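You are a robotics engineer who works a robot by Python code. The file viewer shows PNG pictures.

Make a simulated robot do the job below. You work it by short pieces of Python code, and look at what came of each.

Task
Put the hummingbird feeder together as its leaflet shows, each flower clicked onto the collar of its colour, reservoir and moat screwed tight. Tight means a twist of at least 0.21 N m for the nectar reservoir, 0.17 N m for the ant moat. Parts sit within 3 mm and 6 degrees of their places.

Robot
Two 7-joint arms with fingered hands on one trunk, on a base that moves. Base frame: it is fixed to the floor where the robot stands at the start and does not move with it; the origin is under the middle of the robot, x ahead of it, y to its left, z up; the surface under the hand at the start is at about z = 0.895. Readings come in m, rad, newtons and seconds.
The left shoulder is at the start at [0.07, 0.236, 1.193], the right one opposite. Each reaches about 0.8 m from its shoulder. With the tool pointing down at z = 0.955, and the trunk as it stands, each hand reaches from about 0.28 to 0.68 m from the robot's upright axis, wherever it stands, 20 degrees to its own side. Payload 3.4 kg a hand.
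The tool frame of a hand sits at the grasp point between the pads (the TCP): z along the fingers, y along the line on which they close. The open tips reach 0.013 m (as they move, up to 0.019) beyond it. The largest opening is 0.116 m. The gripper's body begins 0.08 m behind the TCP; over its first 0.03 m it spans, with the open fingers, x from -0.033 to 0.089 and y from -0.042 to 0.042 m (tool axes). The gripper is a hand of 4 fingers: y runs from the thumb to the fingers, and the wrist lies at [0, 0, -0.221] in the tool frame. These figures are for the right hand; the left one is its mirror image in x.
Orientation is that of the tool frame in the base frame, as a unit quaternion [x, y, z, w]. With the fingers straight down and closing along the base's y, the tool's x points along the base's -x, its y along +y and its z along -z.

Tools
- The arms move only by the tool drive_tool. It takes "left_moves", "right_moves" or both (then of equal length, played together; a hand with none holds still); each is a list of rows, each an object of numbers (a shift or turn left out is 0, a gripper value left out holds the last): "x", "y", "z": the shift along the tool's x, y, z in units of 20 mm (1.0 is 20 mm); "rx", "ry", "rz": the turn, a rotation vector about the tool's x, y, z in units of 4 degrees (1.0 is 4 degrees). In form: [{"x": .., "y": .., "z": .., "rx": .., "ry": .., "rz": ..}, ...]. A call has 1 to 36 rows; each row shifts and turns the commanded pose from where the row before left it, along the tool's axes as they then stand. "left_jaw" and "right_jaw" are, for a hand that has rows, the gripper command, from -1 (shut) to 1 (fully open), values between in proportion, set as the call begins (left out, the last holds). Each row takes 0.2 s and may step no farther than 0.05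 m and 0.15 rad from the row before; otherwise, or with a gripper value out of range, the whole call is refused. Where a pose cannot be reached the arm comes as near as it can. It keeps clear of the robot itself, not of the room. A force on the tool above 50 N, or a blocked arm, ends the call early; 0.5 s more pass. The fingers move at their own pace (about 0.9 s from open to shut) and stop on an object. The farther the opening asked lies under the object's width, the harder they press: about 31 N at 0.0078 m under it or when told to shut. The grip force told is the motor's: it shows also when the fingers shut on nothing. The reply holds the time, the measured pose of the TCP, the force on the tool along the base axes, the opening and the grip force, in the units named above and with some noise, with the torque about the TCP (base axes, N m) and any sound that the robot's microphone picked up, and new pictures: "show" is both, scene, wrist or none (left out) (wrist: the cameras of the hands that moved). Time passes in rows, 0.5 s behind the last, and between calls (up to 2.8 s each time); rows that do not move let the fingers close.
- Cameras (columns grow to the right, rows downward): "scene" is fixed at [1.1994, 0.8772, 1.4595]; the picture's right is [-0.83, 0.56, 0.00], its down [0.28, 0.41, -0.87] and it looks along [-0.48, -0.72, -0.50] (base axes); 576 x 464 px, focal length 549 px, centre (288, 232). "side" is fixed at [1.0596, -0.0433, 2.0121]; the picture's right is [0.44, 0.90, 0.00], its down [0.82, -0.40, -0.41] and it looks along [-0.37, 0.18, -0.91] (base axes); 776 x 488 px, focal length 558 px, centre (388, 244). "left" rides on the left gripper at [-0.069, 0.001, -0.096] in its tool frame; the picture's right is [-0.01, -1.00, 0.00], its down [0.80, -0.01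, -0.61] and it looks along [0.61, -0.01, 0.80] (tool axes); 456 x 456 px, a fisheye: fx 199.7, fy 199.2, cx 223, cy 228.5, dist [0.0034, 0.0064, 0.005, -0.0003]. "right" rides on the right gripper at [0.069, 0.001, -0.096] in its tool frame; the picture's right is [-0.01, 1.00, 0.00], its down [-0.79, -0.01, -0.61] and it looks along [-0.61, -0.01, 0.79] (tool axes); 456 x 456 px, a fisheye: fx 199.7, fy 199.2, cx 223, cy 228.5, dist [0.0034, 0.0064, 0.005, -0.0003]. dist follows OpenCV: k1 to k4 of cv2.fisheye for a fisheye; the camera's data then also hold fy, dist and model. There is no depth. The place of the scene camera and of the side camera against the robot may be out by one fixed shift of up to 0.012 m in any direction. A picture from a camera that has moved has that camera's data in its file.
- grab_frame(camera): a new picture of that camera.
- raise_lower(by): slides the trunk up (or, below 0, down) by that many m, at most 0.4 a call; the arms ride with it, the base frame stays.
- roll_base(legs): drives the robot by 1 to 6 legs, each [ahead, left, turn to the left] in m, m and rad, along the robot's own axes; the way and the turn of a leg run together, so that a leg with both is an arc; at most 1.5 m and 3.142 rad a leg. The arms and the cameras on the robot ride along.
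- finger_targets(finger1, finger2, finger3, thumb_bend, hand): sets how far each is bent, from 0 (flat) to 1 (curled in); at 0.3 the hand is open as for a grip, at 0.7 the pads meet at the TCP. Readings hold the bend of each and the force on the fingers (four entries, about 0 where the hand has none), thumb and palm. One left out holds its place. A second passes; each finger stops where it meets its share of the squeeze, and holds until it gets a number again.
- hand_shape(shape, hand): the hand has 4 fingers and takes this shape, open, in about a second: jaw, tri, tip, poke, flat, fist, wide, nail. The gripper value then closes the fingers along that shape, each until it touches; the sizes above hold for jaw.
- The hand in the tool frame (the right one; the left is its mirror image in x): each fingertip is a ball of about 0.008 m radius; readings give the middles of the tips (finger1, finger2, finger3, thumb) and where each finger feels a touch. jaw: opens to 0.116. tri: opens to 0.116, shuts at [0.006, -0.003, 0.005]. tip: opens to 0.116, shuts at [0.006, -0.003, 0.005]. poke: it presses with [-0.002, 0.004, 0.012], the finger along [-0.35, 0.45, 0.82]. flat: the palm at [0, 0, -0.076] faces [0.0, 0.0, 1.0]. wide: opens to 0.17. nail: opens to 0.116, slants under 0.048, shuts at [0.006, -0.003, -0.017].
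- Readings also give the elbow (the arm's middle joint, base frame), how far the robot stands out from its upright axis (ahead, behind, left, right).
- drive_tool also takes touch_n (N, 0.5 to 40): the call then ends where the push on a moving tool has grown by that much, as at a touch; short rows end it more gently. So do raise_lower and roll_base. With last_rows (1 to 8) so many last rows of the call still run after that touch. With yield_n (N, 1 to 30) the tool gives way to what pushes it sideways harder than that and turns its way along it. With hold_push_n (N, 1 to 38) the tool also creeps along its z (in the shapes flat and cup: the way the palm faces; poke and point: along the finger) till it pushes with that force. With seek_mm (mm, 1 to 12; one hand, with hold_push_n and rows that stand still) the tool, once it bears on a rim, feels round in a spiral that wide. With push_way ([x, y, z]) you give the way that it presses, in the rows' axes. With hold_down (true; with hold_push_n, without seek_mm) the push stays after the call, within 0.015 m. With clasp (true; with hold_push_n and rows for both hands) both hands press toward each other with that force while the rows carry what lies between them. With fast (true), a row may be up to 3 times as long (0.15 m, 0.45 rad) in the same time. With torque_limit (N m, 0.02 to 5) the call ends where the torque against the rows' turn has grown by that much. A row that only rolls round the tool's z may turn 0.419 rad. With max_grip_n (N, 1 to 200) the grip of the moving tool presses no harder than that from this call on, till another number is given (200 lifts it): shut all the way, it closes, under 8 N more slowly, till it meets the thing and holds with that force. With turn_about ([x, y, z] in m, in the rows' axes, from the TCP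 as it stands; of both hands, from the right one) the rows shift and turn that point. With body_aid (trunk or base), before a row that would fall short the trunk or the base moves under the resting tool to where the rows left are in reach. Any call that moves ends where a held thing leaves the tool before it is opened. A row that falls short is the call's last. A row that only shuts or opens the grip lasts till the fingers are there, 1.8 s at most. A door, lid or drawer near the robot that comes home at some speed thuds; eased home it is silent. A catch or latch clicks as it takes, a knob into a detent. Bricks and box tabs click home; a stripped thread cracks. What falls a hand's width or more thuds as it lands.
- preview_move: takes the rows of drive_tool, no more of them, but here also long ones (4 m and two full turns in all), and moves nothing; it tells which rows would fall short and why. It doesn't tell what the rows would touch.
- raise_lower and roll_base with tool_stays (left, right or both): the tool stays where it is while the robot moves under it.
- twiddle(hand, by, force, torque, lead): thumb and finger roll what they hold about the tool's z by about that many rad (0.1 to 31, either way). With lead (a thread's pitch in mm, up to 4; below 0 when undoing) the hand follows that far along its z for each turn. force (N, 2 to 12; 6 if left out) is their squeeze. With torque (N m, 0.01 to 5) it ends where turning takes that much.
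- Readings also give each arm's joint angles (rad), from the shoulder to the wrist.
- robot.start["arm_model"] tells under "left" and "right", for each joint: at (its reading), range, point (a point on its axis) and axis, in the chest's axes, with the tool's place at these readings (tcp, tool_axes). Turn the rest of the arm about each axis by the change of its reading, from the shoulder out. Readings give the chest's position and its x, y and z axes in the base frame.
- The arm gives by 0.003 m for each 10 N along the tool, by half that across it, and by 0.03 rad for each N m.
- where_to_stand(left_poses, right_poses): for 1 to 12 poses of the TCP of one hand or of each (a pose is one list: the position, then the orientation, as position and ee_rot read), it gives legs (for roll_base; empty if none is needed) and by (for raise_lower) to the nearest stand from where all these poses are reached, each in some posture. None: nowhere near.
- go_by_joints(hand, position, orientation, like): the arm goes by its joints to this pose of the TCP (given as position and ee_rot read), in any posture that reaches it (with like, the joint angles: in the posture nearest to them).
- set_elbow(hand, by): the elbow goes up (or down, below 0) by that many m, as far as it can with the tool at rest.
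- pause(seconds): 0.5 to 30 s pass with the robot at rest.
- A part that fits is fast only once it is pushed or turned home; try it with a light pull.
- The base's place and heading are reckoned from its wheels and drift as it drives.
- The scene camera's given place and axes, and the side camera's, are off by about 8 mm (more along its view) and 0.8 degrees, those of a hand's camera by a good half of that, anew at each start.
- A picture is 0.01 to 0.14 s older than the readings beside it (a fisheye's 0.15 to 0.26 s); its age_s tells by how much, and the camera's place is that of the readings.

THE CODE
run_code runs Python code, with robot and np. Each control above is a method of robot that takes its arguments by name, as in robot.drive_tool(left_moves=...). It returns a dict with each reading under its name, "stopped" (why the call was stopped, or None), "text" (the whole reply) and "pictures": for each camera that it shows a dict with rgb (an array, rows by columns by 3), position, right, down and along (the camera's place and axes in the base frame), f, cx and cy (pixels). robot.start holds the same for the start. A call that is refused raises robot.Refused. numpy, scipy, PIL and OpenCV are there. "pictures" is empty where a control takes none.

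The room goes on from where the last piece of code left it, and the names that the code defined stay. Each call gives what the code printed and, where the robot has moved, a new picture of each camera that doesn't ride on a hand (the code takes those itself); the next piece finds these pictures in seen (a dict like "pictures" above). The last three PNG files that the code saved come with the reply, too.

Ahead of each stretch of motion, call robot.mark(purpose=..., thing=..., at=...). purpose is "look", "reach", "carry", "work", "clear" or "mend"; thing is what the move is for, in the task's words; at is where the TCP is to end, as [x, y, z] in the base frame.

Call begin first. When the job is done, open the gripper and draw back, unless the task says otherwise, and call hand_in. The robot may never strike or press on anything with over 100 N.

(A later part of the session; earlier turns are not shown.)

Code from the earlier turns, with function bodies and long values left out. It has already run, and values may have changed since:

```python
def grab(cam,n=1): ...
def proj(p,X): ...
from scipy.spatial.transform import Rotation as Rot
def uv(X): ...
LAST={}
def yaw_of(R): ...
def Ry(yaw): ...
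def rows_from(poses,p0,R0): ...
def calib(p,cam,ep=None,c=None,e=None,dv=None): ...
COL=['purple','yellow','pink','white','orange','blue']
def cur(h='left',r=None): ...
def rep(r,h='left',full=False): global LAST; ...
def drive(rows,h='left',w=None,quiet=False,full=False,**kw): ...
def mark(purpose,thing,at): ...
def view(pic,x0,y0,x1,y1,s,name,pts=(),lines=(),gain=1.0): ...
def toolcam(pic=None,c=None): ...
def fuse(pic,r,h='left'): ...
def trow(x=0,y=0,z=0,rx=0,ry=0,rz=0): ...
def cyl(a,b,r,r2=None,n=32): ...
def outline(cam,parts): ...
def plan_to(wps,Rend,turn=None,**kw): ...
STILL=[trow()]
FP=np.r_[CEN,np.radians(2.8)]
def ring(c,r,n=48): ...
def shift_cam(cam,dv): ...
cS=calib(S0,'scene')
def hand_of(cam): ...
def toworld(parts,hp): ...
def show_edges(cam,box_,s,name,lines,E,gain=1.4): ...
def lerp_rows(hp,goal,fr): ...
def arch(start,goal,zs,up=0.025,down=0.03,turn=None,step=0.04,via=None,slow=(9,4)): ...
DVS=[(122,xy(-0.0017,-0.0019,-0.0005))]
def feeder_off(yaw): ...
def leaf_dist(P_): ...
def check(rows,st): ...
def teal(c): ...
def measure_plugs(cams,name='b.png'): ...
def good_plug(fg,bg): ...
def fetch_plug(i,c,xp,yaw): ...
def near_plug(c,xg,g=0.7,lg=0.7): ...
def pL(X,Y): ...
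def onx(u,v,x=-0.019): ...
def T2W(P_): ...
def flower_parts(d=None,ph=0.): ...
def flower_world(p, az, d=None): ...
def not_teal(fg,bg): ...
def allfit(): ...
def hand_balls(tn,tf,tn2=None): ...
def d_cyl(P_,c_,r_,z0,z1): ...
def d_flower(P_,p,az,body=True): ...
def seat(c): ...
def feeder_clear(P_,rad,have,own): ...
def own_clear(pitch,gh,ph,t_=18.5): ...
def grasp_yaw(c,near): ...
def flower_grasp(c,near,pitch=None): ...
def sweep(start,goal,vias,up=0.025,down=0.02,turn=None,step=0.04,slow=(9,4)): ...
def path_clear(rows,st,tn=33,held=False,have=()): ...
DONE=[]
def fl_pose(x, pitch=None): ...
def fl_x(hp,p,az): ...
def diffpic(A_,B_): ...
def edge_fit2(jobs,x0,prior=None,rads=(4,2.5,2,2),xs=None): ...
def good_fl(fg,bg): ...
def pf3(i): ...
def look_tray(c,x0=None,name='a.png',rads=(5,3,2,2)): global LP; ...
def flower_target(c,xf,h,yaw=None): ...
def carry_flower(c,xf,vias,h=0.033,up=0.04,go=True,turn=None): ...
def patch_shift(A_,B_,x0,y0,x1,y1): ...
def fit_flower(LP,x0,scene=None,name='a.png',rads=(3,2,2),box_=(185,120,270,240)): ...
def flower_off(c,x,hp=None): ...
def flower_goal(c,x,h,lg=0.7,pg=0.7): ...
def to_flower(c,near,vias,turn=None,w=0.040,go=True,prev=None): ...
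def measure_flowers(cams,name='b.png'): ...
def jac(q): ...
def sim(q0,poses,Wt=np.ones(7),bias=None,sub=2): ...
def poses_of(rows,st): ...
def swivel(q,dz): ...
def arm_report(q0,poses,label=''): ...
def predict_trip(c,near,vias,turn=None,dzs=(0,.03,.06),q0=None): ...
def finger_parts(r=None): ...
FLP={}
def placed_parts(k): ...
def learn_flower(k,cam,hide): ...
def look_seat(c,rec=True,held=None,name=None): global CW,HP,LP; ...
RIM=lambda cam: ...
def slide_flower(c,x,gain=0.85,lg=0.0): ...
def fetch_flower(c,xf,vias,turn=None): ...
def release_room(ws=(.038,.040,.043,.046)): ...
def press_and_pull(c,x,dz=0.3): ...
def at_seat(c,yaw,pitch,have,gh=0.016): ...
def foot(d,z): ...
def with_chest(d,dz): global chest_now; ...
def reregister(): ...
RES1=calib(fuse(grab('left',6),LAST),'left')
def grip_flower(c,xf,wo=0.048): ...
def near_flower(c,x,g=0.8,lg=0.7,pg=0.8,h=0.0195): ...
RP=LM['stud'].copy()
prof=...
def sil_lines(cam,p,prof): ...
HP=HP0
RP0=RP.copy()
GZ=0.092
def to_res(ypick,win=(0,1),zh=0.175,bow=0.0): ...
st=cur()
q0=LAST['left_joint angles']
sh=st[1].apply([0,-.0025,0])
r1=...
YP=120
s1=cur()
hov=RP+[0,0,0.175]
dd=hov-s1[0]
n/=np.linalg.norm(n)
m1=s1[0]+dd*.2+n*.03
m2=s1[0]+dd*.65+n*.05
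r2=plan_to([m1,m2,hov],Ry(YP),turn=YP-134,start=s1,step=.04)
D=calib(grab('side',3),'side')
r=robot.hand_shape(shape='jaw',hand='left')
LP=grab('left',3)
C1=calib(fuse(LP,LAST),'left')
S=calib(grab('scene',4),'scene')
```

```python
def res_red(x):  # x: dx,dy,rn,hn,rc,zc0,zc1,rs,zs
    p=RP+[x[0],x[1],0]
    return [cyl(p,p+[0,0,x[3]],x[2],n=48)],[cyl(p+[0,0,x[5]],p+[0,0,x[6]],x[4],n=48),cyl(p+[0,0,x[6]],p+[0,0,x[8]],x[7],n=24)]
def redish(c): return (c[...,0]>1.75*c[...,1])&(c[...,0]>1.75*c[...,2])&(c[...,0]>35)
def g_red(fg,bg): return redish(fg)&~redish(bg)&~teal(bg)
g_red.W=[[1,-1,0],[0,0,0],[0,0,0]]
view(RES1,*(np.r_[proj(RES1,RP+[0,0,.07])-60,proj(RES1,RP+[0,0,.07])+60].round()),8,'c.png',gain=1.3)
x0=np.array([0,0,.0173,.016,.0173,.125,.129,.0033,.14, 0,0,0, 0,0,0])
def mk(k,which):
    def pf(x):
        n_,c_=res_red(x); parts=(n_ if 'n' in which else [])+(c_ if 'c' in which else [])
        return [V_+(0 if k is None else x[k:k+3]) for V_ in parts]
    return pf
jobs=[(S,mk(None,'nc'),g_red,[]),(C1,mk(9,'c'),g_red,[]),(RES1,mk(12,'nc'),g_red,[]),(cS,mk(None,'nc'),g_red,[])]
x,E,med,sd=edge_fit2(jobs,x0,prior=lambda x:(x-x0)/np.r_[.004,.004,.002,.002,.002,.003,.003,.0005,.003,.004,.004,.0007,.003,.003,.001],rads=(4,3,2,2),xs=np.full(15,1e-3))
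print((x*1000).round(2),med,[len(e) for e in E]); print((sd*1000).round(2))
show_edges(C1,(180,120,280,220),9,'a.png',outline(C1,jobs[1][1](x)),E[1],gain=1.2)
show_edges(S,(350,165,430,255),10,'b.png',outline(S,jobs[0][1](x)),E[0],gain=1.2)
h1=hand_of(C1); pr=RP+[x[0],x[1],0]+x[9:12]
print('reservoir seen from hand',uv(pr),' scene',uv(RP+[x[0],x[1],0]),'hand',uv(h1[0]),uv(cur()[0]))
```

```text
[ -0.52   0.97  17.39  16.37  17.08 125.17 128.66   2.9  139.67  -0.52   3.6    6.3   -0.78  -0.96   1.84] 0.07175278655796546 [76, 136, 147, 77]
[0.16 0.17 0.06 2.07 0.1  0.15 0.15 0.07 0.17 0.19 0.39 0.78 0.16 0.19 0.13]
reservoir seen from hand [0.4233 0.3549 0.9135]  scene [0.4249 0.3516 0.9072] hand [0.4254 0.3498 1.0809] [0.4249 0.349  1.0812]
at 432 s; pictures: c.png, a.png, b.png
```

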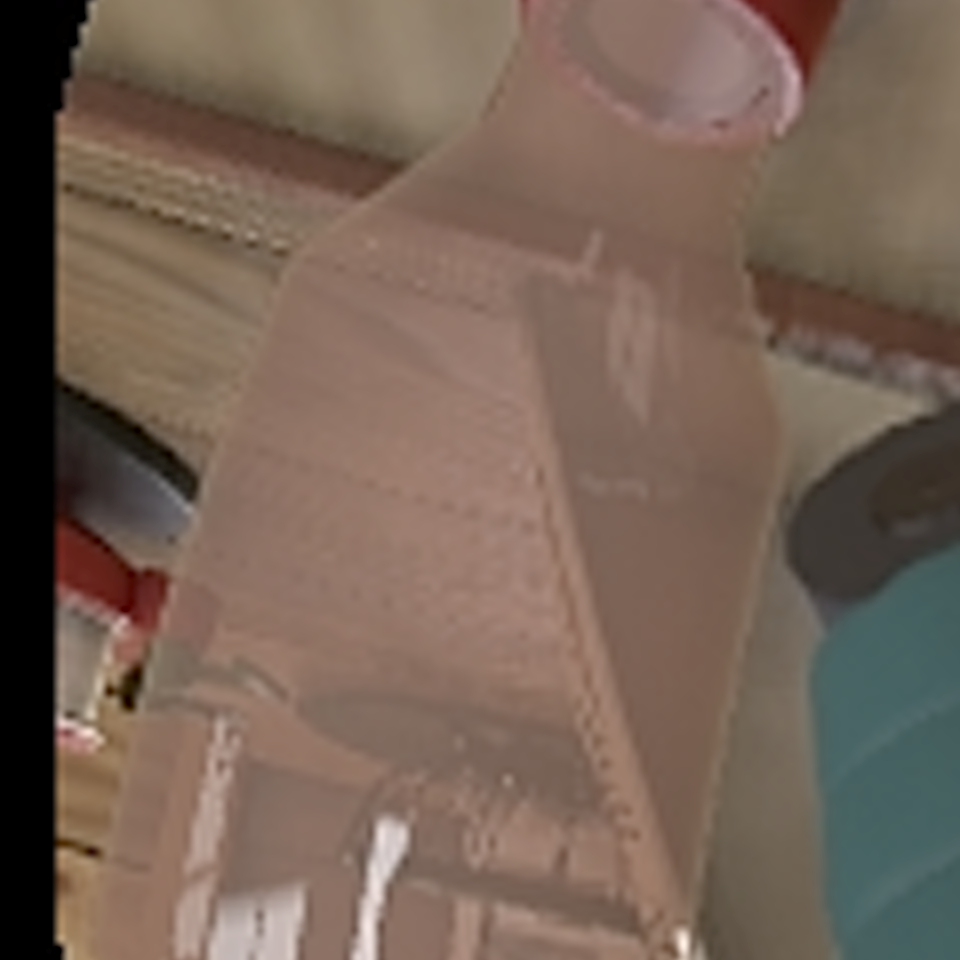

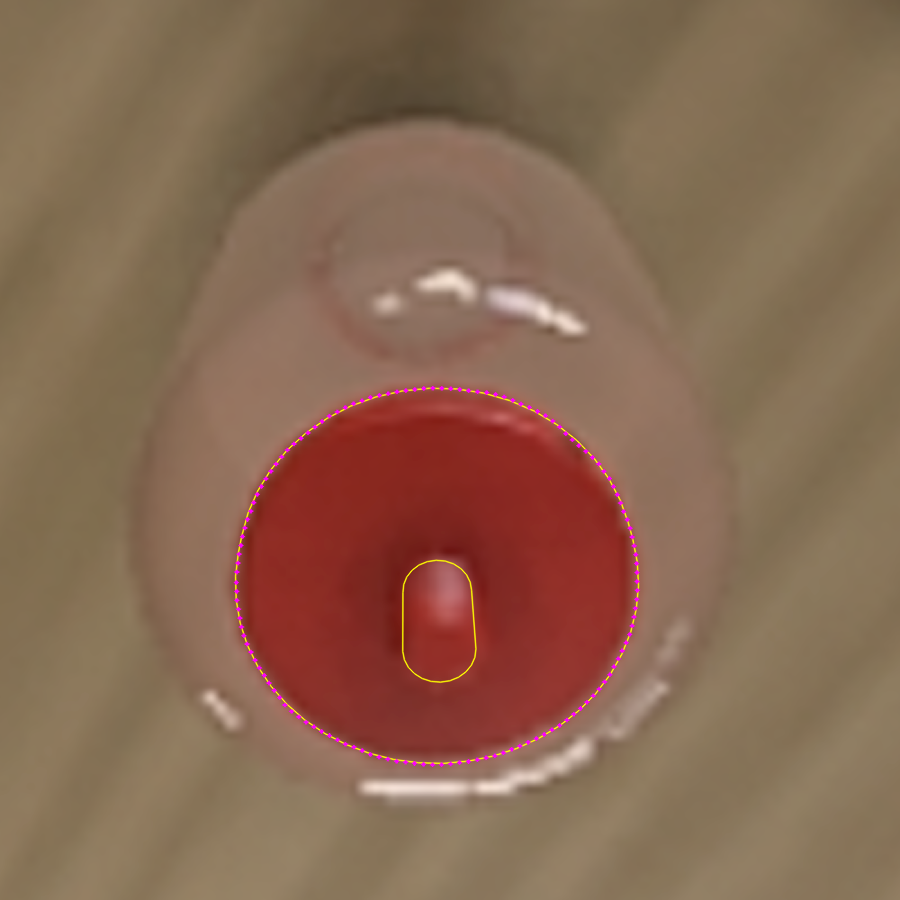

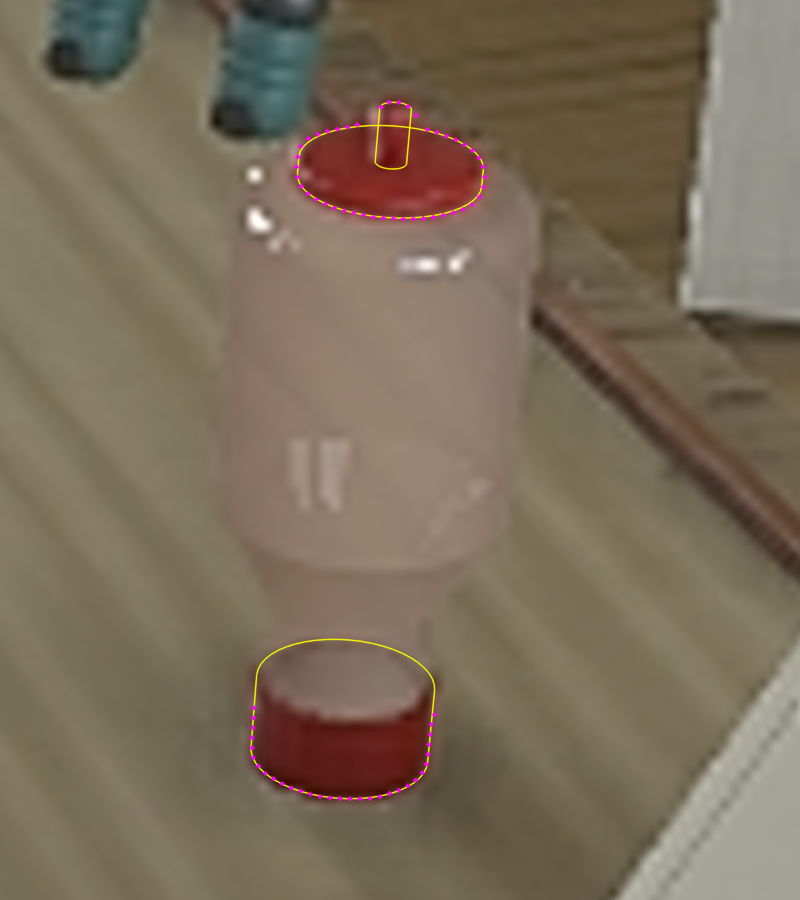

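```python
RP=RP0+[x[0],x[1],0]
def pinkish(c): return (c[...,0]-c[...,1])/(c[...,0]+1)
def g_pink(fg,bg): return (pinkish(fg)>pinkish(bg)+0.02)&~teal(bg)&~teal(fg)&~redish(fg)&~redish(bg)
g_pink.W=[[4,-4.4,0],[0,0,0],[0,0,0]]
def body_parts(p,rb,z0,z1,zt=.1255,rt=.019):
    return [np.vstack([ring(p+[0,0,z0],rb),ring(p+[0,0,z1],rb),ring(p+[0,0,(z1+zt)/2+.0015],rb-.0028),ring(p+[0,0,zt],rt)])]
def f_cap(y): p=RP+[y[0],y[1],0]; return [cyl(p+[0,0,.1252],p+[0,0,.1287],y[2],n=48)]
def f_body(y): return body_parts(RP+[y[0],y[1],0],y[3],y[4],y[5])
y0=np.array([0,.001,.0177,.028,.052,.118])
y,E,med,sd=edge_fit2([(C1,f_cap,g_red,[]),(C1,f_body,g_pink,[])],y0,prior=lambda y:(y-y0)/np.r_[.004,.004,.002,.002,.003,.003],rads=(4,3,2,2),xs=np.full(6,1e-3))
print((y*1000).round(2),med,[len(e) for e in E],(sd*1000).round(2))
show_edges(C1,(180,120,280,220),9,'a.png',outline(C1,f_cap(y)+f_body(y)),np.vstack(E),gain=1.2)
PRH=RP+[y[0],y[1],0]
print('seen from hand',uv(PRH),'scene',uv(RP),'hand',uv(h1[0]),'read',uv(cur()[0]),'in tool mm',(h1[1].inv().apply(PRH+[0,0,.092]-h1[0])*1000).round(1))
# body in the side view
def f_b2(y): return body_parts(RP+[y[0],y[1],0]+x[12:15],y[2],y[3],y[4])
y20=np.array([0,0,.028,.052,.118])
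y2,E2,med,sd=edge_fit2([(RES1,f_b2,g_pink,[]),(S,lambda y:body_parts(RP,y[2],y[3],y[4]),g_pink,[])],y20,prior=lambda y:(y-y20)/np.r_[.001,.001,.002,.003,.003],rads=(3,2,2),xs=np.full(5,1e-3))
print((y2*1000).round(2),med,[len(e) for e in E2])
b=np.r_[proj(RES1,RP+[0,0,.07])-[70,100],proj(RES1,RP+[0,0,.07])+[70,110]].round()
show_edges(RES1,b,5,'b.png',outline(RES1,f_b2(y2)+mk(12,'nc')(x)),E2[0],gain=1.3)
```

```text
[  0.14   0.75  17.86  28.7   59.84 118.11] 0.0931210756080958 [136, 167] [0.03 0.04 0.03 0.05 0.61 0.22]
seen from hand [0.4248 0.3524 0.9072] scene [0.4249 0.3516 0.9072] hand [0.4254 0.3498 1.0809] read [0.4249 0.349  1.0812] in tool mm [-2.8 -0.9 81.7]
[  0.36  -1.01  28.19  53.6  118.93] 0.1641297416701093 [160, 79]
at 432 s; pictures: a.png, b.png
```

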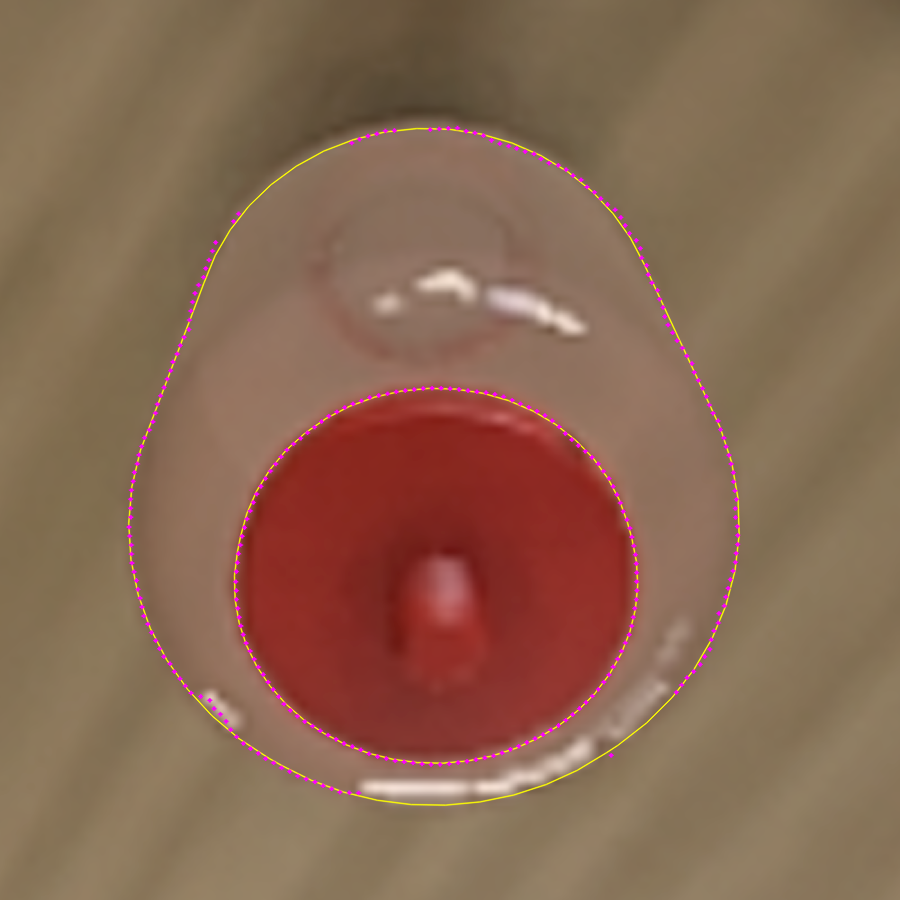

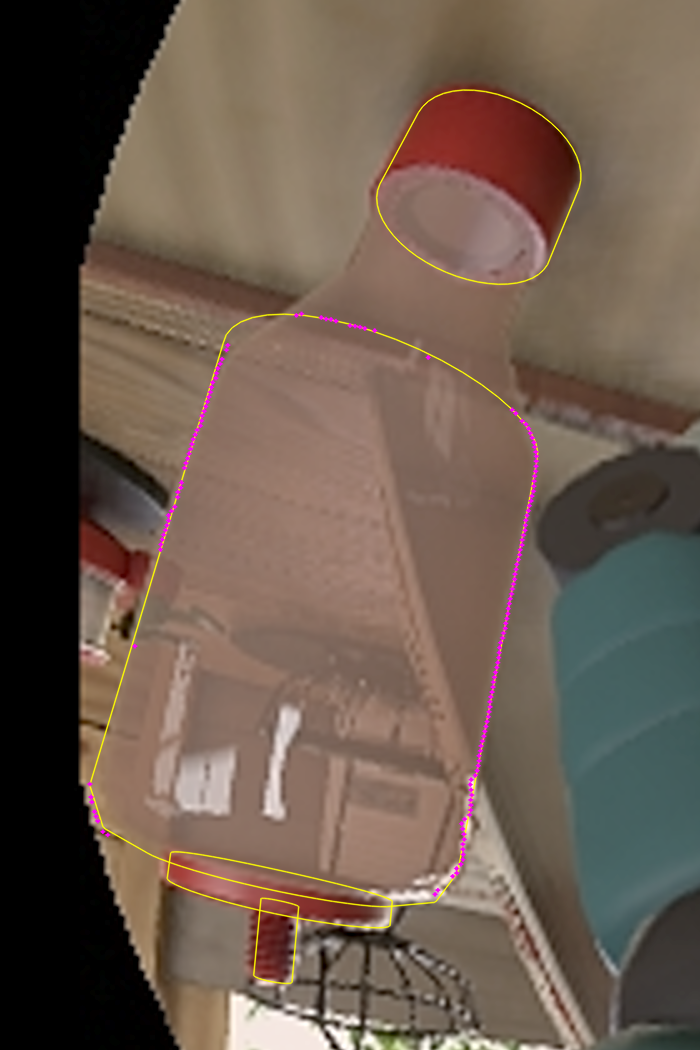

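```python
GZ=0.090; RB=0.0285
goal=(PRH+[0,0,GZ],Ry(YP))
rows=lerp_rows(h1,goal,[(.5,.12),(.9,.35),(1,.6),(1,.8),(1,.93),(1,1)])
check(rows,cur())
mark('reach','nectar reservoir',goal[0])
r=drive(rows+STILL*2,w=0.066)
print(r['left_fingertips'])
LP=grab('left',3); C2=calib(fuse(LP,LAST),'left'); h2=hand_of(C2)
def f_cap(y): p=RP+[y[0],y[1],y[2]]; return [cyl(p+[0,0,.1252],p+[0,0,.1287],y[3],n=64),cyl(p+[0,0,.1287],p+[0,0,.1397],.0032,n=32)]
def f_body(y): return body_parts(RP+[y[0],y[1],y[2]],y[4],y[5],y[6])
def f_nut(y): p=RP+[y[0],y[1],y[2]]; return [cyl(p,p+[0,0,.016],.0175,n=48)]
y0=np.array([0,.001,0,.0178,.0285,.054,.1185]); hide=toworld(finger_parts(),h2)
y,E,med,sd=edge_fit2([(C2,f_cap,g_red,hide),(C2,f_body,g_pink,hide)],y0,prior=lambda y:(y-y0)/np.r_[.004,.004,.001,.0003,.0003,.003,.002],rads=(6,4,3,2,2),xs=np.full(7,1e-3))
print((y*1000).round(2),med,[len(e) for e in E],(sd*1000).round(2))
show_edges(C2,(100,90,356,400),3.5,'a.png',outline(C2,f_cap(y)+f_body(y)+f_nut(y)),np.vstack(E),gain=1.2)
print('in tool mm',(h2[1].inv().apply(RP+y[:3]+[0,0,GZ-.01]-h2[0])*1000).round(2),'up in tool',h2[1].inv().apply([0,0,1]).round(4))
```

```text
t=434.0 stop=None uv=[0.4273 0.3537 0.9974] yaw=120.3 tilt=0.1 F=[0.2, 0.4, 0.9] T=[0.03, -0.04, -0.04] w=0.0657 gf=0.1 ff=[0.1, 0.0, 0.0, 0.0, 0.0, 0.1]
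   q [0.522, 1.243, -1.035, 2.302, -2.117, 1.417, 2.353] elbow [0.475 0.648 1.279] chest z 1.3695
    {'left_mean force': [0.51, -0.39, -0.18], 'right_mean force': [0.11, 0.26, -0.09], "left joints allow a turn about the tool's z of": [5.411, -0.698]}
[[-0.0185, 0.041, 0.005], [0.0186, 0.0402, 0.0047], [0.0182, -0.041, 0.0046], [-0.0188, -0.0409, 0.0051]]
[  1.28   1.55   0.21  17.74  28.98  58.24 117.16] 0.10946893136759428 [131, 233] [0.17 0.77 0.72 0.21 0.33 0.82 0.17]
in tool mm [-0.48  1.98 10.18] up in tool [ 0.0026  0.0007 -1.    ]
at 434 s; pictures: scene, side, a.png
```

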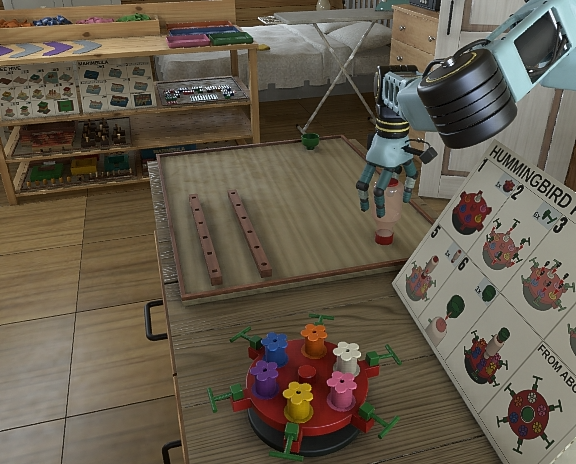

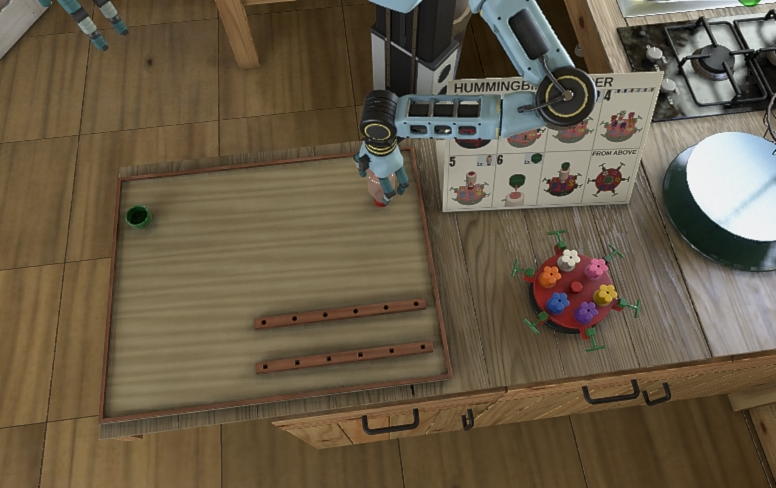

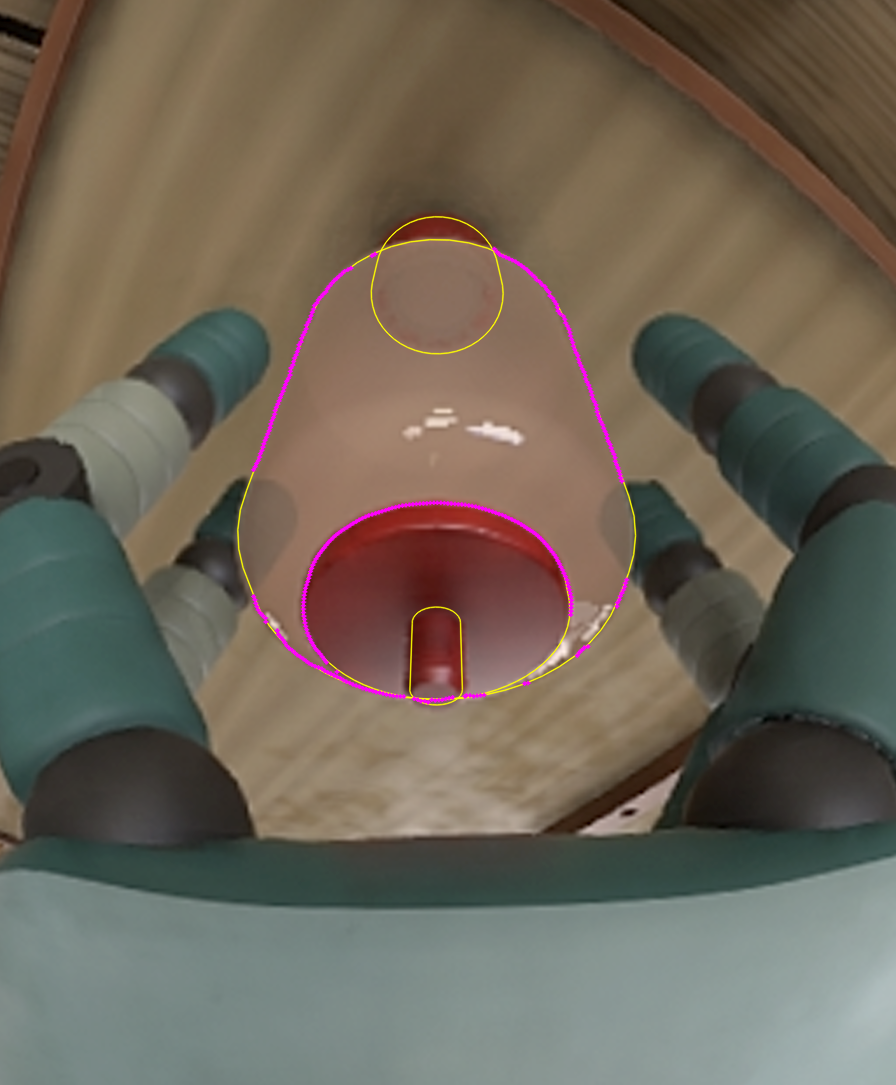

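```python
r=drive([trow(x=-.4,y=1.8)],w=0.057)
r=drive(STILL*4,w=0.0,max_grip_n=20)
print(r['left_fingertips'],r['left_touch'])
def held_res(name='a.png',x0=None):
    """pose of the held reservoir in the tool frame: bottom centre (3) and lean (2)"""
    pic=grab('left',3); tc=toolcam(pic); hide=finger_parts()
    def tf(parts,y):
        R=Rot.from_rotvec([y[3],y[4],0]); return [R.apply((V_-[0,0,.085])*[1,-1,-1])+y[:3] for V_ in parts]
    O=np.zeros(3)
    fc=lambda y:tf([cyl([0,0,.1252],[0,0,.1287],.01774,n=64),cyl([0,0,.1287],[0,0,.1397],.0032,n=32)],y)
    fb=lambda y:tf(body_parts(O,.02898,.05824,.11716),y)
    fn=lambda y:tf([cyl(O,[0,0,.016],.0175,n=48)],y)
    y0=np.array([0,0,.005,0,0]) if x0 is None else x0
    y,E,med,sd=edge_fit2([(tc,fc,g_red,hide),(tc,fb,g_pink,hide),(tc,fn,lambda f,b:(pinkish(f)>.5)&(pinkish(b)<.35),hide)],y0,prior=lambda y:(y-y0)/np.r_[.002,.002,.002,.05,.05],rads=(5,3,2,2),xs=np.r_[[1e-3]*3,.02,.02])
    R=Rot.from_rotvec([y[3],y[4],0]); bot=y[:3]+R.apply([0,0,.085])
    print('grip point mm',(y[:3]*1000).round(2),'lean deg',np.degrees(y[3:]).round(2),'bottom mm',(bot*1000).round(2),'med',round(med,3),[len(e) for e in E])
    if name: show_edges(tc,(120,110,340,340),4,name,outline(tc,fc(y)+fb(y)+fn(y)),np.vstack(E),gain=1.2)
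    return y,bot,R
HR=held_res()
```

```text
t=434.8 stop=None uv=[0.4247 0.3536 0.9967] yaw=120.3 tilt=0.2 F=[-0.3, -0.2, 0.5] T=[-0.01, -0.02, 0.03] w=0.0516 gf=0.0 ff=[0.0, 0.0, 0.0, 0.0, 0.1, 0.0]
   q [0.52, 1.234, -1.038, 2.306, -2.124, 1.422, 2.361] elbow [0.474 0.645 1.275] chest z 1.3695
    {"left joints allow a turn about the tool's z of": [5.411, -0.698]}
t=436.2 stop=None uv=[0.4245 0.3539 0.9966] yaw=120.3 tilt=0.3 F=[-0.3, -1.4, 0.4] T=[0.01, -0.02, 0.04] w=0.0414 gf=20.7 ff=[17.9, 18.1, 16.3, 0.0, 17.8, 0.0]
   q [0.52, 1.236, -1.038, 2.307, -2.124, 1.422, 2.361] elbow [0.474 0.645 1.275] chest z 1.3695
    {'left_mean force': [0.03, -0.15, 0.14], 'left_touch': [[-0.0157, 0.0241, 0.0039], [0.0156, 0.0246, 0.0039], [0.0144, -0.0239, 0.0044], [-0.0167, -0.0224, 0.0044]], 'right_mean force': [0.01, 0.03, -0.21], "left joints allow a turn about the tool's z of": [5.411, -0.698]}
[[-0.0186, 0.0278, 0.0047], [0.019, 0.0279, 0.0043], [0.0189, -0.0282, 0.0037], [-0.0189, -0.0272, 0.0045]] [[-0.0157, 0.0241, 0.0039], [0.0156, 0.0246, 0.0039], [0.0144, -0.0239, 0.0044], [-0.0167, -0.0224, 0.0044]]
grip point mm [ 0.32 -0.21  4.32] lean deg [ 0.32 -0.92] bottom mm [-1.05 -0.69 89.3 ] med 0.113 [87, 144, 37]
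at 436 s; pictures: scene, side, a.png
```

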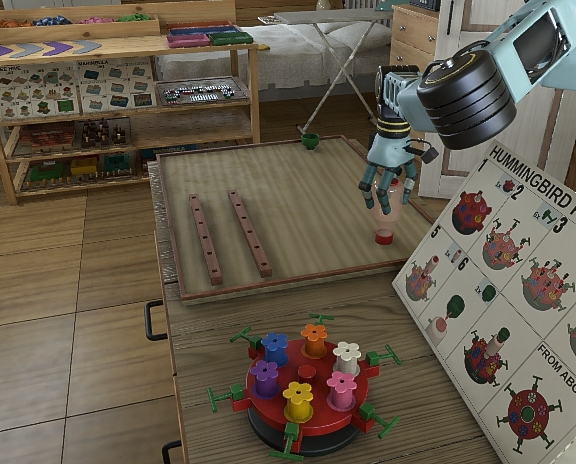

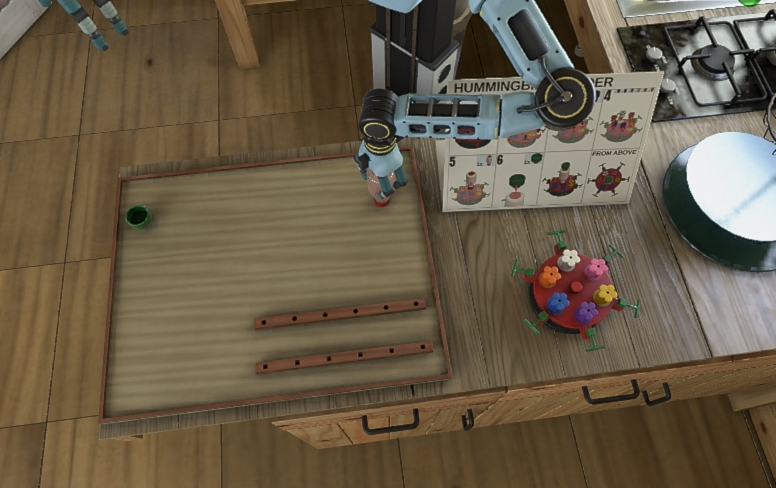

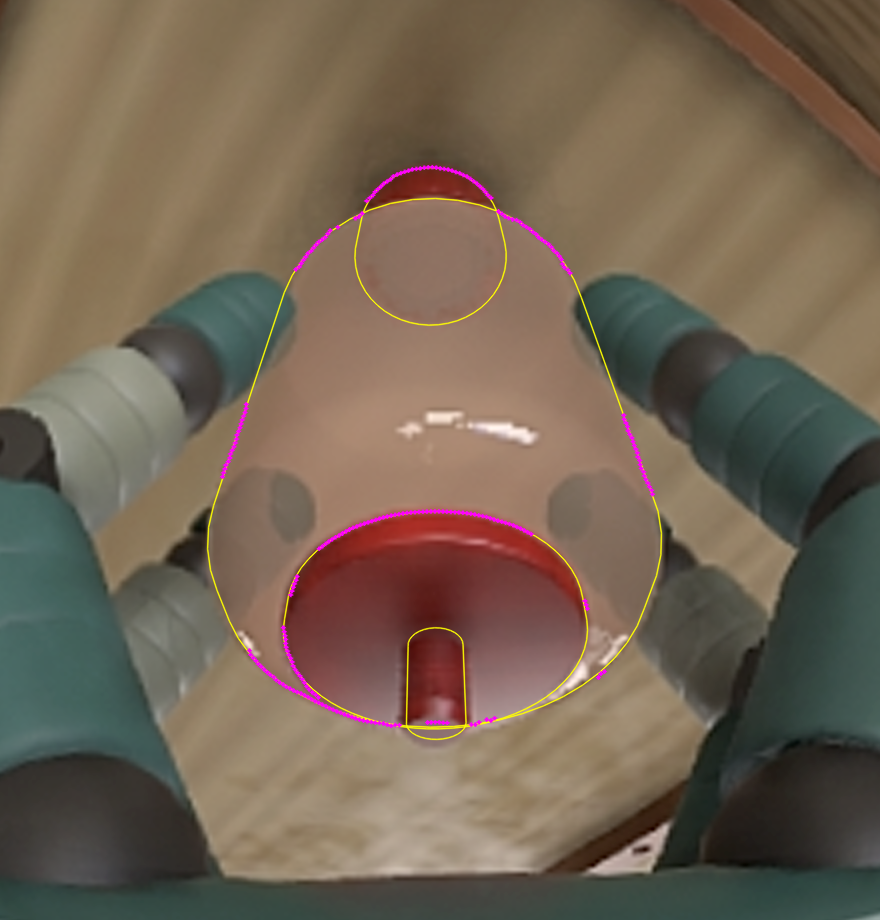

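```python
BOT=HR[1]; st=cur(); q0=LAST['left_joint angles']
NECK=np.r_[FP[:2],0.9586]
def res_path(yend,win=(0,1),bow=.03):
    R1=Ry(yend); e=NECK+[0,0,.012]-R1.apply([0,0,BOT[2]])-feeder_off(yend)*[1,1,0]
    a=rows_from([(st[0]+[0,0,d],st[1]) for d in(.004,.012,.026)],*st); s=(st[0]+[0,0,.026],st[1])
    top=e+[0,0,.028]; dd=top-s[0]; n=np.array([dd[1],-dd[0],0]); n/=np.linalg.norm(n)
    m1=s[0]+dd*.15+n*bow*.6; m1[2]=1.065; m2=s[0]+dd*.5+n*bow; m2[2]=1.102; m3=s[0]+dd*.85+n*bow*.4; m3[2]=1.104
    b=plan_to([m1,m2,m3,top],R1,turn=yend-YP,start=s,step=.035,yaw_win=win)
    c_=rows_from([(e+[0,0,d],R1) for d in(.018,.009,.003,0)],top,R1)
    return a+b+c_,e
for yend in(225,235,245):
    rows,e=res_path(yend)
    q=arm_report(q0,poses_of(rows,st),f'{yend} n={len(rows)}')
    arm_report(q,[(e-[0,0,.02],Ry(yend-a)) for a in range(0,321,10)],'   screw')
rows,e=res_path(235)
for p,R in poses_of(rows,st):
    b=p+R.apply(BOT); print(uv(b).round(3),round(np.hypot(*(b-FP[:3])[:2]),3),round(yaw_of(R)),round(leaf_dist(p+R.apply([-.069,0,-.096])),3))
print(robot.preview_move(left_moves=rows)['text'])
```

```text
225 n=23 leaflet 0.155 reservoir 0.174 end q [ 0.6   1.88 -1.28  1.31 -1.1   1.05  2.51] elbow [0.425 0.73  1.421] limit margin [1.67 0.53 1.29 0.15 0.75 0.54 0.48]
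   screw leaflet 0.221 reservoir 0.417 end q [ 0.96  1.82 -1.54  1.28 -1.24  1.09 -3.04] elbow [0.423 0.738 1.394] limit margin [ 1.75  0.73  1.03  1.23  1.63  0.92 -0.04]
235 n=23 leaflet 0.155 reservoir 0.174 end q [ 0.6   1.88 -1.27  1.31 -1.1   1.05  2.69] elbow [0.426 0.73  1.422] limit margin [1.67 0.53 1.29 0.15 0.75 0.54 0.31]
   screw leaflet 0.221 reservoir 0.417 end q [ 0.95  1.82 -1.54  1.28 -1.24  1.09 -2.87] elbow [0.423 0.738 1.394] limit margin [1.74 0.73 1.03 1.23 1.63 0.92 0.14]
245 n=25 leaflet 0.155 reservoir 0.174 end q [ 0.59  1.88 -1.27  1.31 -1.1   1.05  2.86] elbow [0.426 0.73  1.422] limit margin [1.67 0.53 1.3  0.15 0.75 0.54 0.13]
   screw leaflet 0.221 reservoir 0.417 end q [ 0.95  1.82 -1.53  1.28 -1.24  1.09 -2.69] elbow [0.423 0.738 1.395] limit margin [1.74 0.73 1.03 1.23 1.63 0.92 0.15]
[0.425 0.355 0.911] 0.446 120 0.087
[0.425 0.355 0.919] 0.446 120 0.088
[0.425 0.355 0.933] 0.446 120 0.091
[0.435 0.362 0.942] 0.435 124 0.092
[0.454 0.377 0.959] 0.411 131 0.098
[0.476 0.395 0.974] 0.383 139 0.107
[0.498 0.415 0.985] 0.355 147 0.119
[0.519 0.438 0.995] 0.324 155 0.134
[0.541 0.462 1.003] 0.292 163 0.151
[0.561 0.487 1.009] 0.26 171 0.169
[0.581 0.513 1.013] 0.228 178 0.187
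[0.599 0.539 1.013] 0.196 186 0.204
[0.616 0.567 1.014] 0.164 194 0.221
[0.632 0.595 1.014] 0.131 -158 0.238
[0.648 0.624 1.015] 0.098 -150 0.255
[0.663 0.652 1.015] 0.066 -142 0.273
[0.678 0.68  1.01 ] 0.034 -134 0.289
[0.689 0.702 1.003] 0.01 -128 0.299
[0.695 0.713 0.999] 0.003 -125 0.305
[0.695 0.713 0.989] 0.003 -125 0.3
[0.695 0.713 0.98 ] 0.003 -125 0.295
[0.695 0.713 0.974] 0.003 -125 0.292
[0.695 0.713 0.971] 0.003 -125 0.291
every row is in reach
left fingertips at the last pose, as now bent (base frame): [[0.896, 0.395, 1.059], [0.927, 0.417, 1.059], [0.895, 0.463, 1.059], [0.865, 0.44, 1.059]]
at 436 s; pictures: scene, side
```

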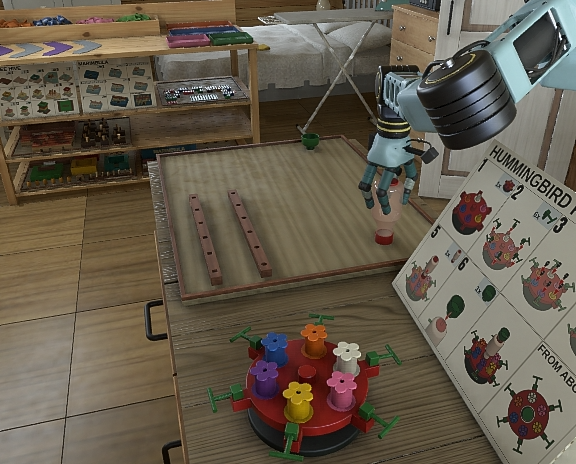

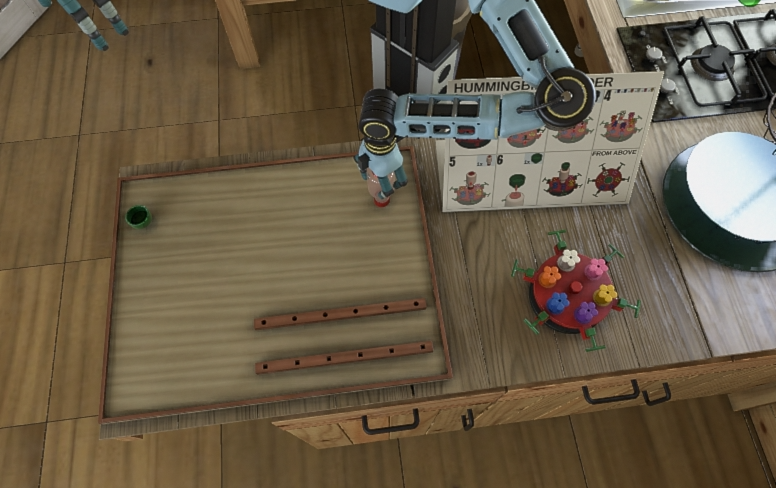

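```python
YS=238
rows,e=res_path(YS); check(rows,st)
mark('carry','nectar reservoir',e-[0,0,.012])
r=drive(rows+STILL*2)
HR=held_res('a.png')
S=calib(grab('scene',6),'scene'); view(S,265,270,350,400,8,'b.png',gain=1.3)
D=calib(grab('side',4),'side'); view(D,530,220,650,340,7,'c.png',gain=1.3)
```

```text
t=442.0 stop=None uv=[0.6983 0.7092 1.0616] yaw=-122.3 tilt=0.6 F=[0.1, 0.6, -1.1] T=[0.0, -0.01, -0.01] w=0.041 gf=20.1 ff=[21.2, 21.3, 21.6, 0.0, 21.5, 0.0]
   q [0.569, 1.899, -1.246, 1.335, -1.1, 1.038, 2.754] elbow [0.421 0.729 1.428] chest z 1.3696
    {'left_mean force': [0.13, -0.08, -0.64], 'left_touch': [[-0.0157, 0.0234, 0.004], [0.0162, 0.0228, 0.0044], [0.0164, -0.0244, 0.0047], [-0.0164, -0.0237, 0.0038]], 'right_mean force': [-0.1, -0.09, 0.08], "left joints allow a turn about the tool's z of": [5.76, -0.175]}
grip point mm [ 0.63 -0.33  3.54] lean deg [ 0.16 -0.03] bottom mm [ 0.59 -0.56 88.54] med 0.115 [120, 66, 0]
at 442 s; pictures: scene, side, a.png, b.png, c.png
```

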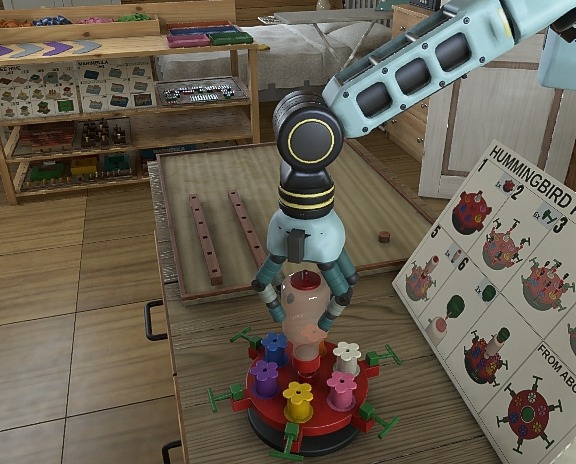

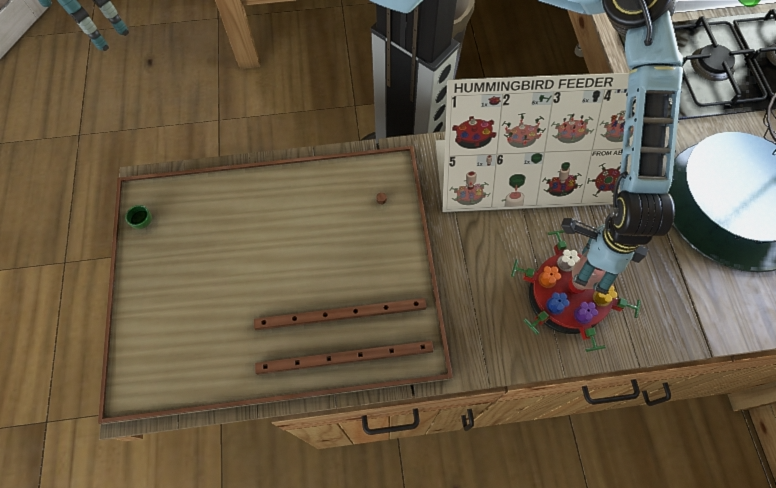

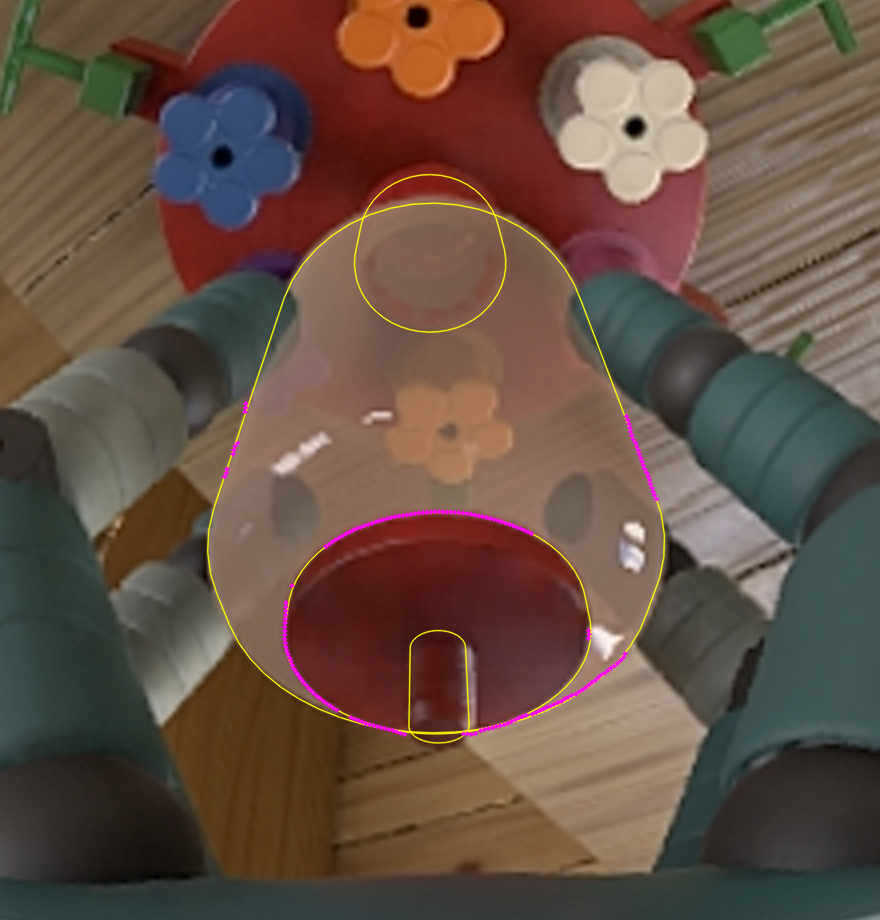

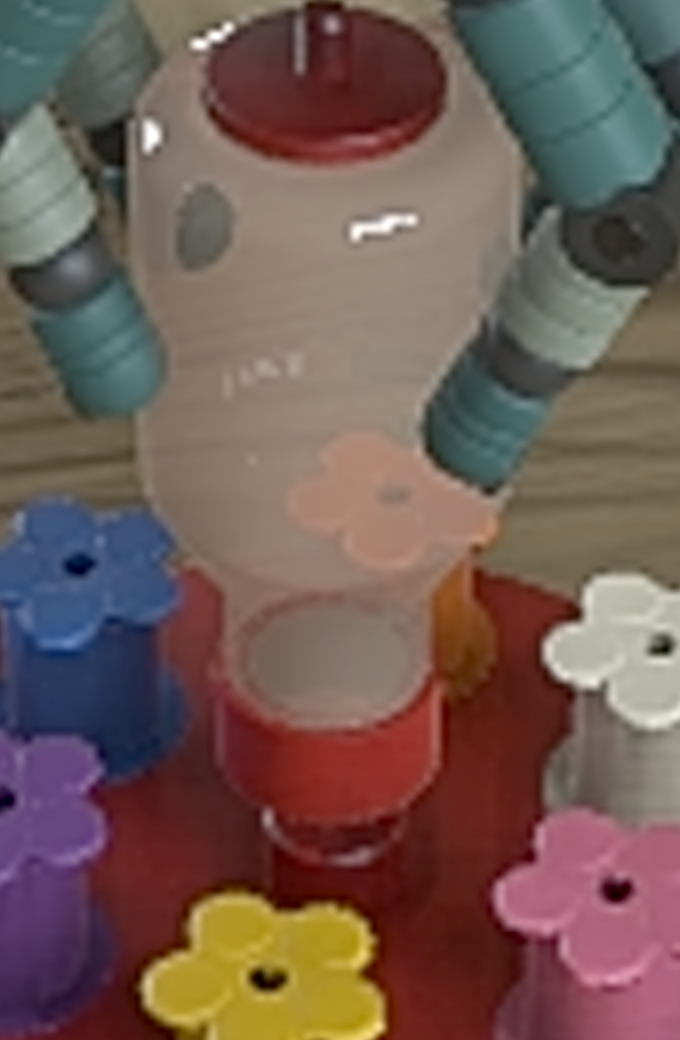

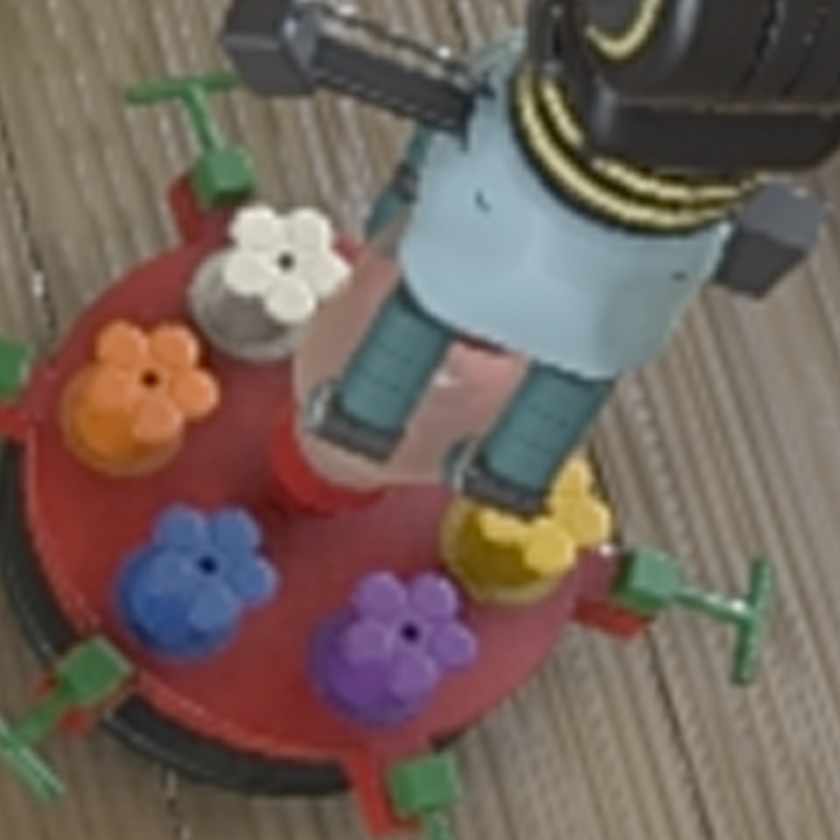

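```python
def res_parts(p,R=None):
    O=np.zeros(3)
    d={'cap':[cyl([0,0,.1252],[0,0,.1287],.01774,n=64),cyl([0,0,.1287],[0,0,.1397],.0032,n=32)],'body':body_parts(O,.0288,.0565,.1175),'nut':[cyl(O,[0,0,.016],.0175,n=48)]}
    R=R or Rot.identity()
    return {k:[R.apply(V_)+p for V_ in v] for k,v in d.items()}
def look_feeder(hide_tool=(),hide_world=(),name=None,rec=False):
    global LP,HP,CW
    LP=grab('left',3); c0=calib(fuse(LP,LAST),'left'); h0=hand_of(c0); c1=shift_cam(c0,np.r_[feeder_off(yaw_of(h0[1])),0,0,0]); h1=hand_of(c1)
    hide=toworld(finger_parts()+list(hide_tool),h1)+list(hide_world); o=c1['position']
    mv=lambda parts,x:[Rot.from_rotvec(-x[3:]).apply(V_-o-x[:3])+o for V_ in parts]
    jobs=[]
    for k in COL:
        if k not in FLP: continue
        front=[V_ for j in FLP if j!=k and np.linalg.norm(seat(j)-o)<np.linalg.norm(seat(k)-o) for V_ in placed_parts(j)]
        q=proj(c1,seat(k)+[0,0,0.02])
        if np.hypot(*(q-227.5))>205: continue
        jobs.append((c1,(lambda x,p=placed_parts(k):mv(p,x)),good_fl,hide+front+RIM(c1)))
    x,E,med,sd=edge_fit2(jobs,np.zeros(6),prior=lambda x:x/np.r_[[.003]*3,[.006]*3],rads=(5,3,2,2),xs=np.r_[[1e-3]*3,[.01]*3])
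    CW=shift_cam(c1,x); HP=hand_of(CW)
    print('seen-read mm',(uv(HP[0]-h0[0])*1000).round(2),'deg',np.degrees(uv((HP[1]*h0[1].inv()).as_rotvec())).round(2),'med',round(med,3),[len(e) for e in E])
    if rec: DVS.append((yaw_of(h0[1]),HP[0]-h0[0]))
    if name: show_edges(c1,(100,40,356,260),4,name,[l for j in jobs for l in outline(c1,j[1](x))],np.vstack(E),gain=1.3)
RT=res_parts(HR[1],HR[2]*Rot.from_euler('x',180,degrees=True))
look_feeder(RT['body']+RT['nut']+RT['cap'],name='c.png')
print('hand',uv(HP[0]),'tool z',uv(HP[1].apply([0,0,1])),'bottom via hand',((uv(HP[0]+HP[1].apply(HR[1]))-uv(NECK))*1000).round(2))
def g_nut(fg,bg): return redish(fg)&redish(bg)&(fg[...,0]>bg[...,0]+10)
def fit_res(p0,cams,name=('a.png','b.png')):
    rp=lambda y:res_parts(p0+y[:3],Rot.from_rotvec([y[3],y[4],0]))
    fh=toworld(finger_parts(),HP); fl=[V_ for k in FLP for V_ in placed_parts(k)]
    jobs=[]
    for cam in cams:
        hand=cam is CW; near=[V_ for V_ in fl if np.linalg.norm(V_.mean(0)-cam['position'])<np.linalg.norm(p0-cam['position'])] if not hand else []
        jobs+=[(cam,lambda y:rp(y)['cap'],g_red,fh),(cam,lambda y:rp(y)['body'],g_pink,fh+(fl if not hand else [])),(cam,lambda y:rp(y)['nut'],g_nut,fh+near+rp(np.zeros(5))['body'][:0])]
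    y,E,med,sd=edge_fit2(jobs,np.zeros(5),prior=lambda y:y/np.r_[.003,.003,.002,.03,.03],rads=(4,3,2,2),xs=np.r_[[1e-3]*3,.02,.02])
    ax=Rot.from_rotvec([y[3],y[4],0]).apply([0,0,1])
    print('bottom - neck top mm',((uv(p0+y[:3])-uv(NECK))*1000).round(2),'lean deg (u,v)',np.degrees(uv(ax)[:2]).round(2),'med',round(med,3),[len(e) for e in E],(sd*[1e3,1e3,1e3,57,57]).round(2))
    P_=rp(y); allp=P_['cap']+P_['body']+P_['nut']+[cyl(FP[:3],NECK,.011)]
    for i,(cam,nm) in enumerate(zip(cams,name)):
        if nm: show_edges(cam,*(((120,110,340,340),4) if cam is CW else ((265,270,350,400),8) if cam is S else ((560,240,630,310),12)),nm,outline(cam,allp),np.vstack(E[3*i:3*i+3]),gain=1.3)
    return p0+y[:3],ax
PB,AX=fit_res(HP[0]+HP[1].apply(HR[1]),[CW,S])
```

```text
seen-read mm [-1.41 -2.53 -0.59] deg [ 0.44 -0.41 -0.17] med 0.161 [0, 12, 101, 114, 92]
hand [0.6958 0.7076 1.0614] tool z [ 0.0101  0.0174 -0.9998] bottom via hand [ 1.87 -0.08 14.25]
bottom - neck top mm [ 0.18 -1.48 13.86] lean deg (u,v) [ 0.42 -0.35] med 0.197 [110, 65, 41, 44, 26, 51] [0.08 0.14 0.05 0.06 0.04]
at 442 s; pictures: c.png, a.png, b.png
```

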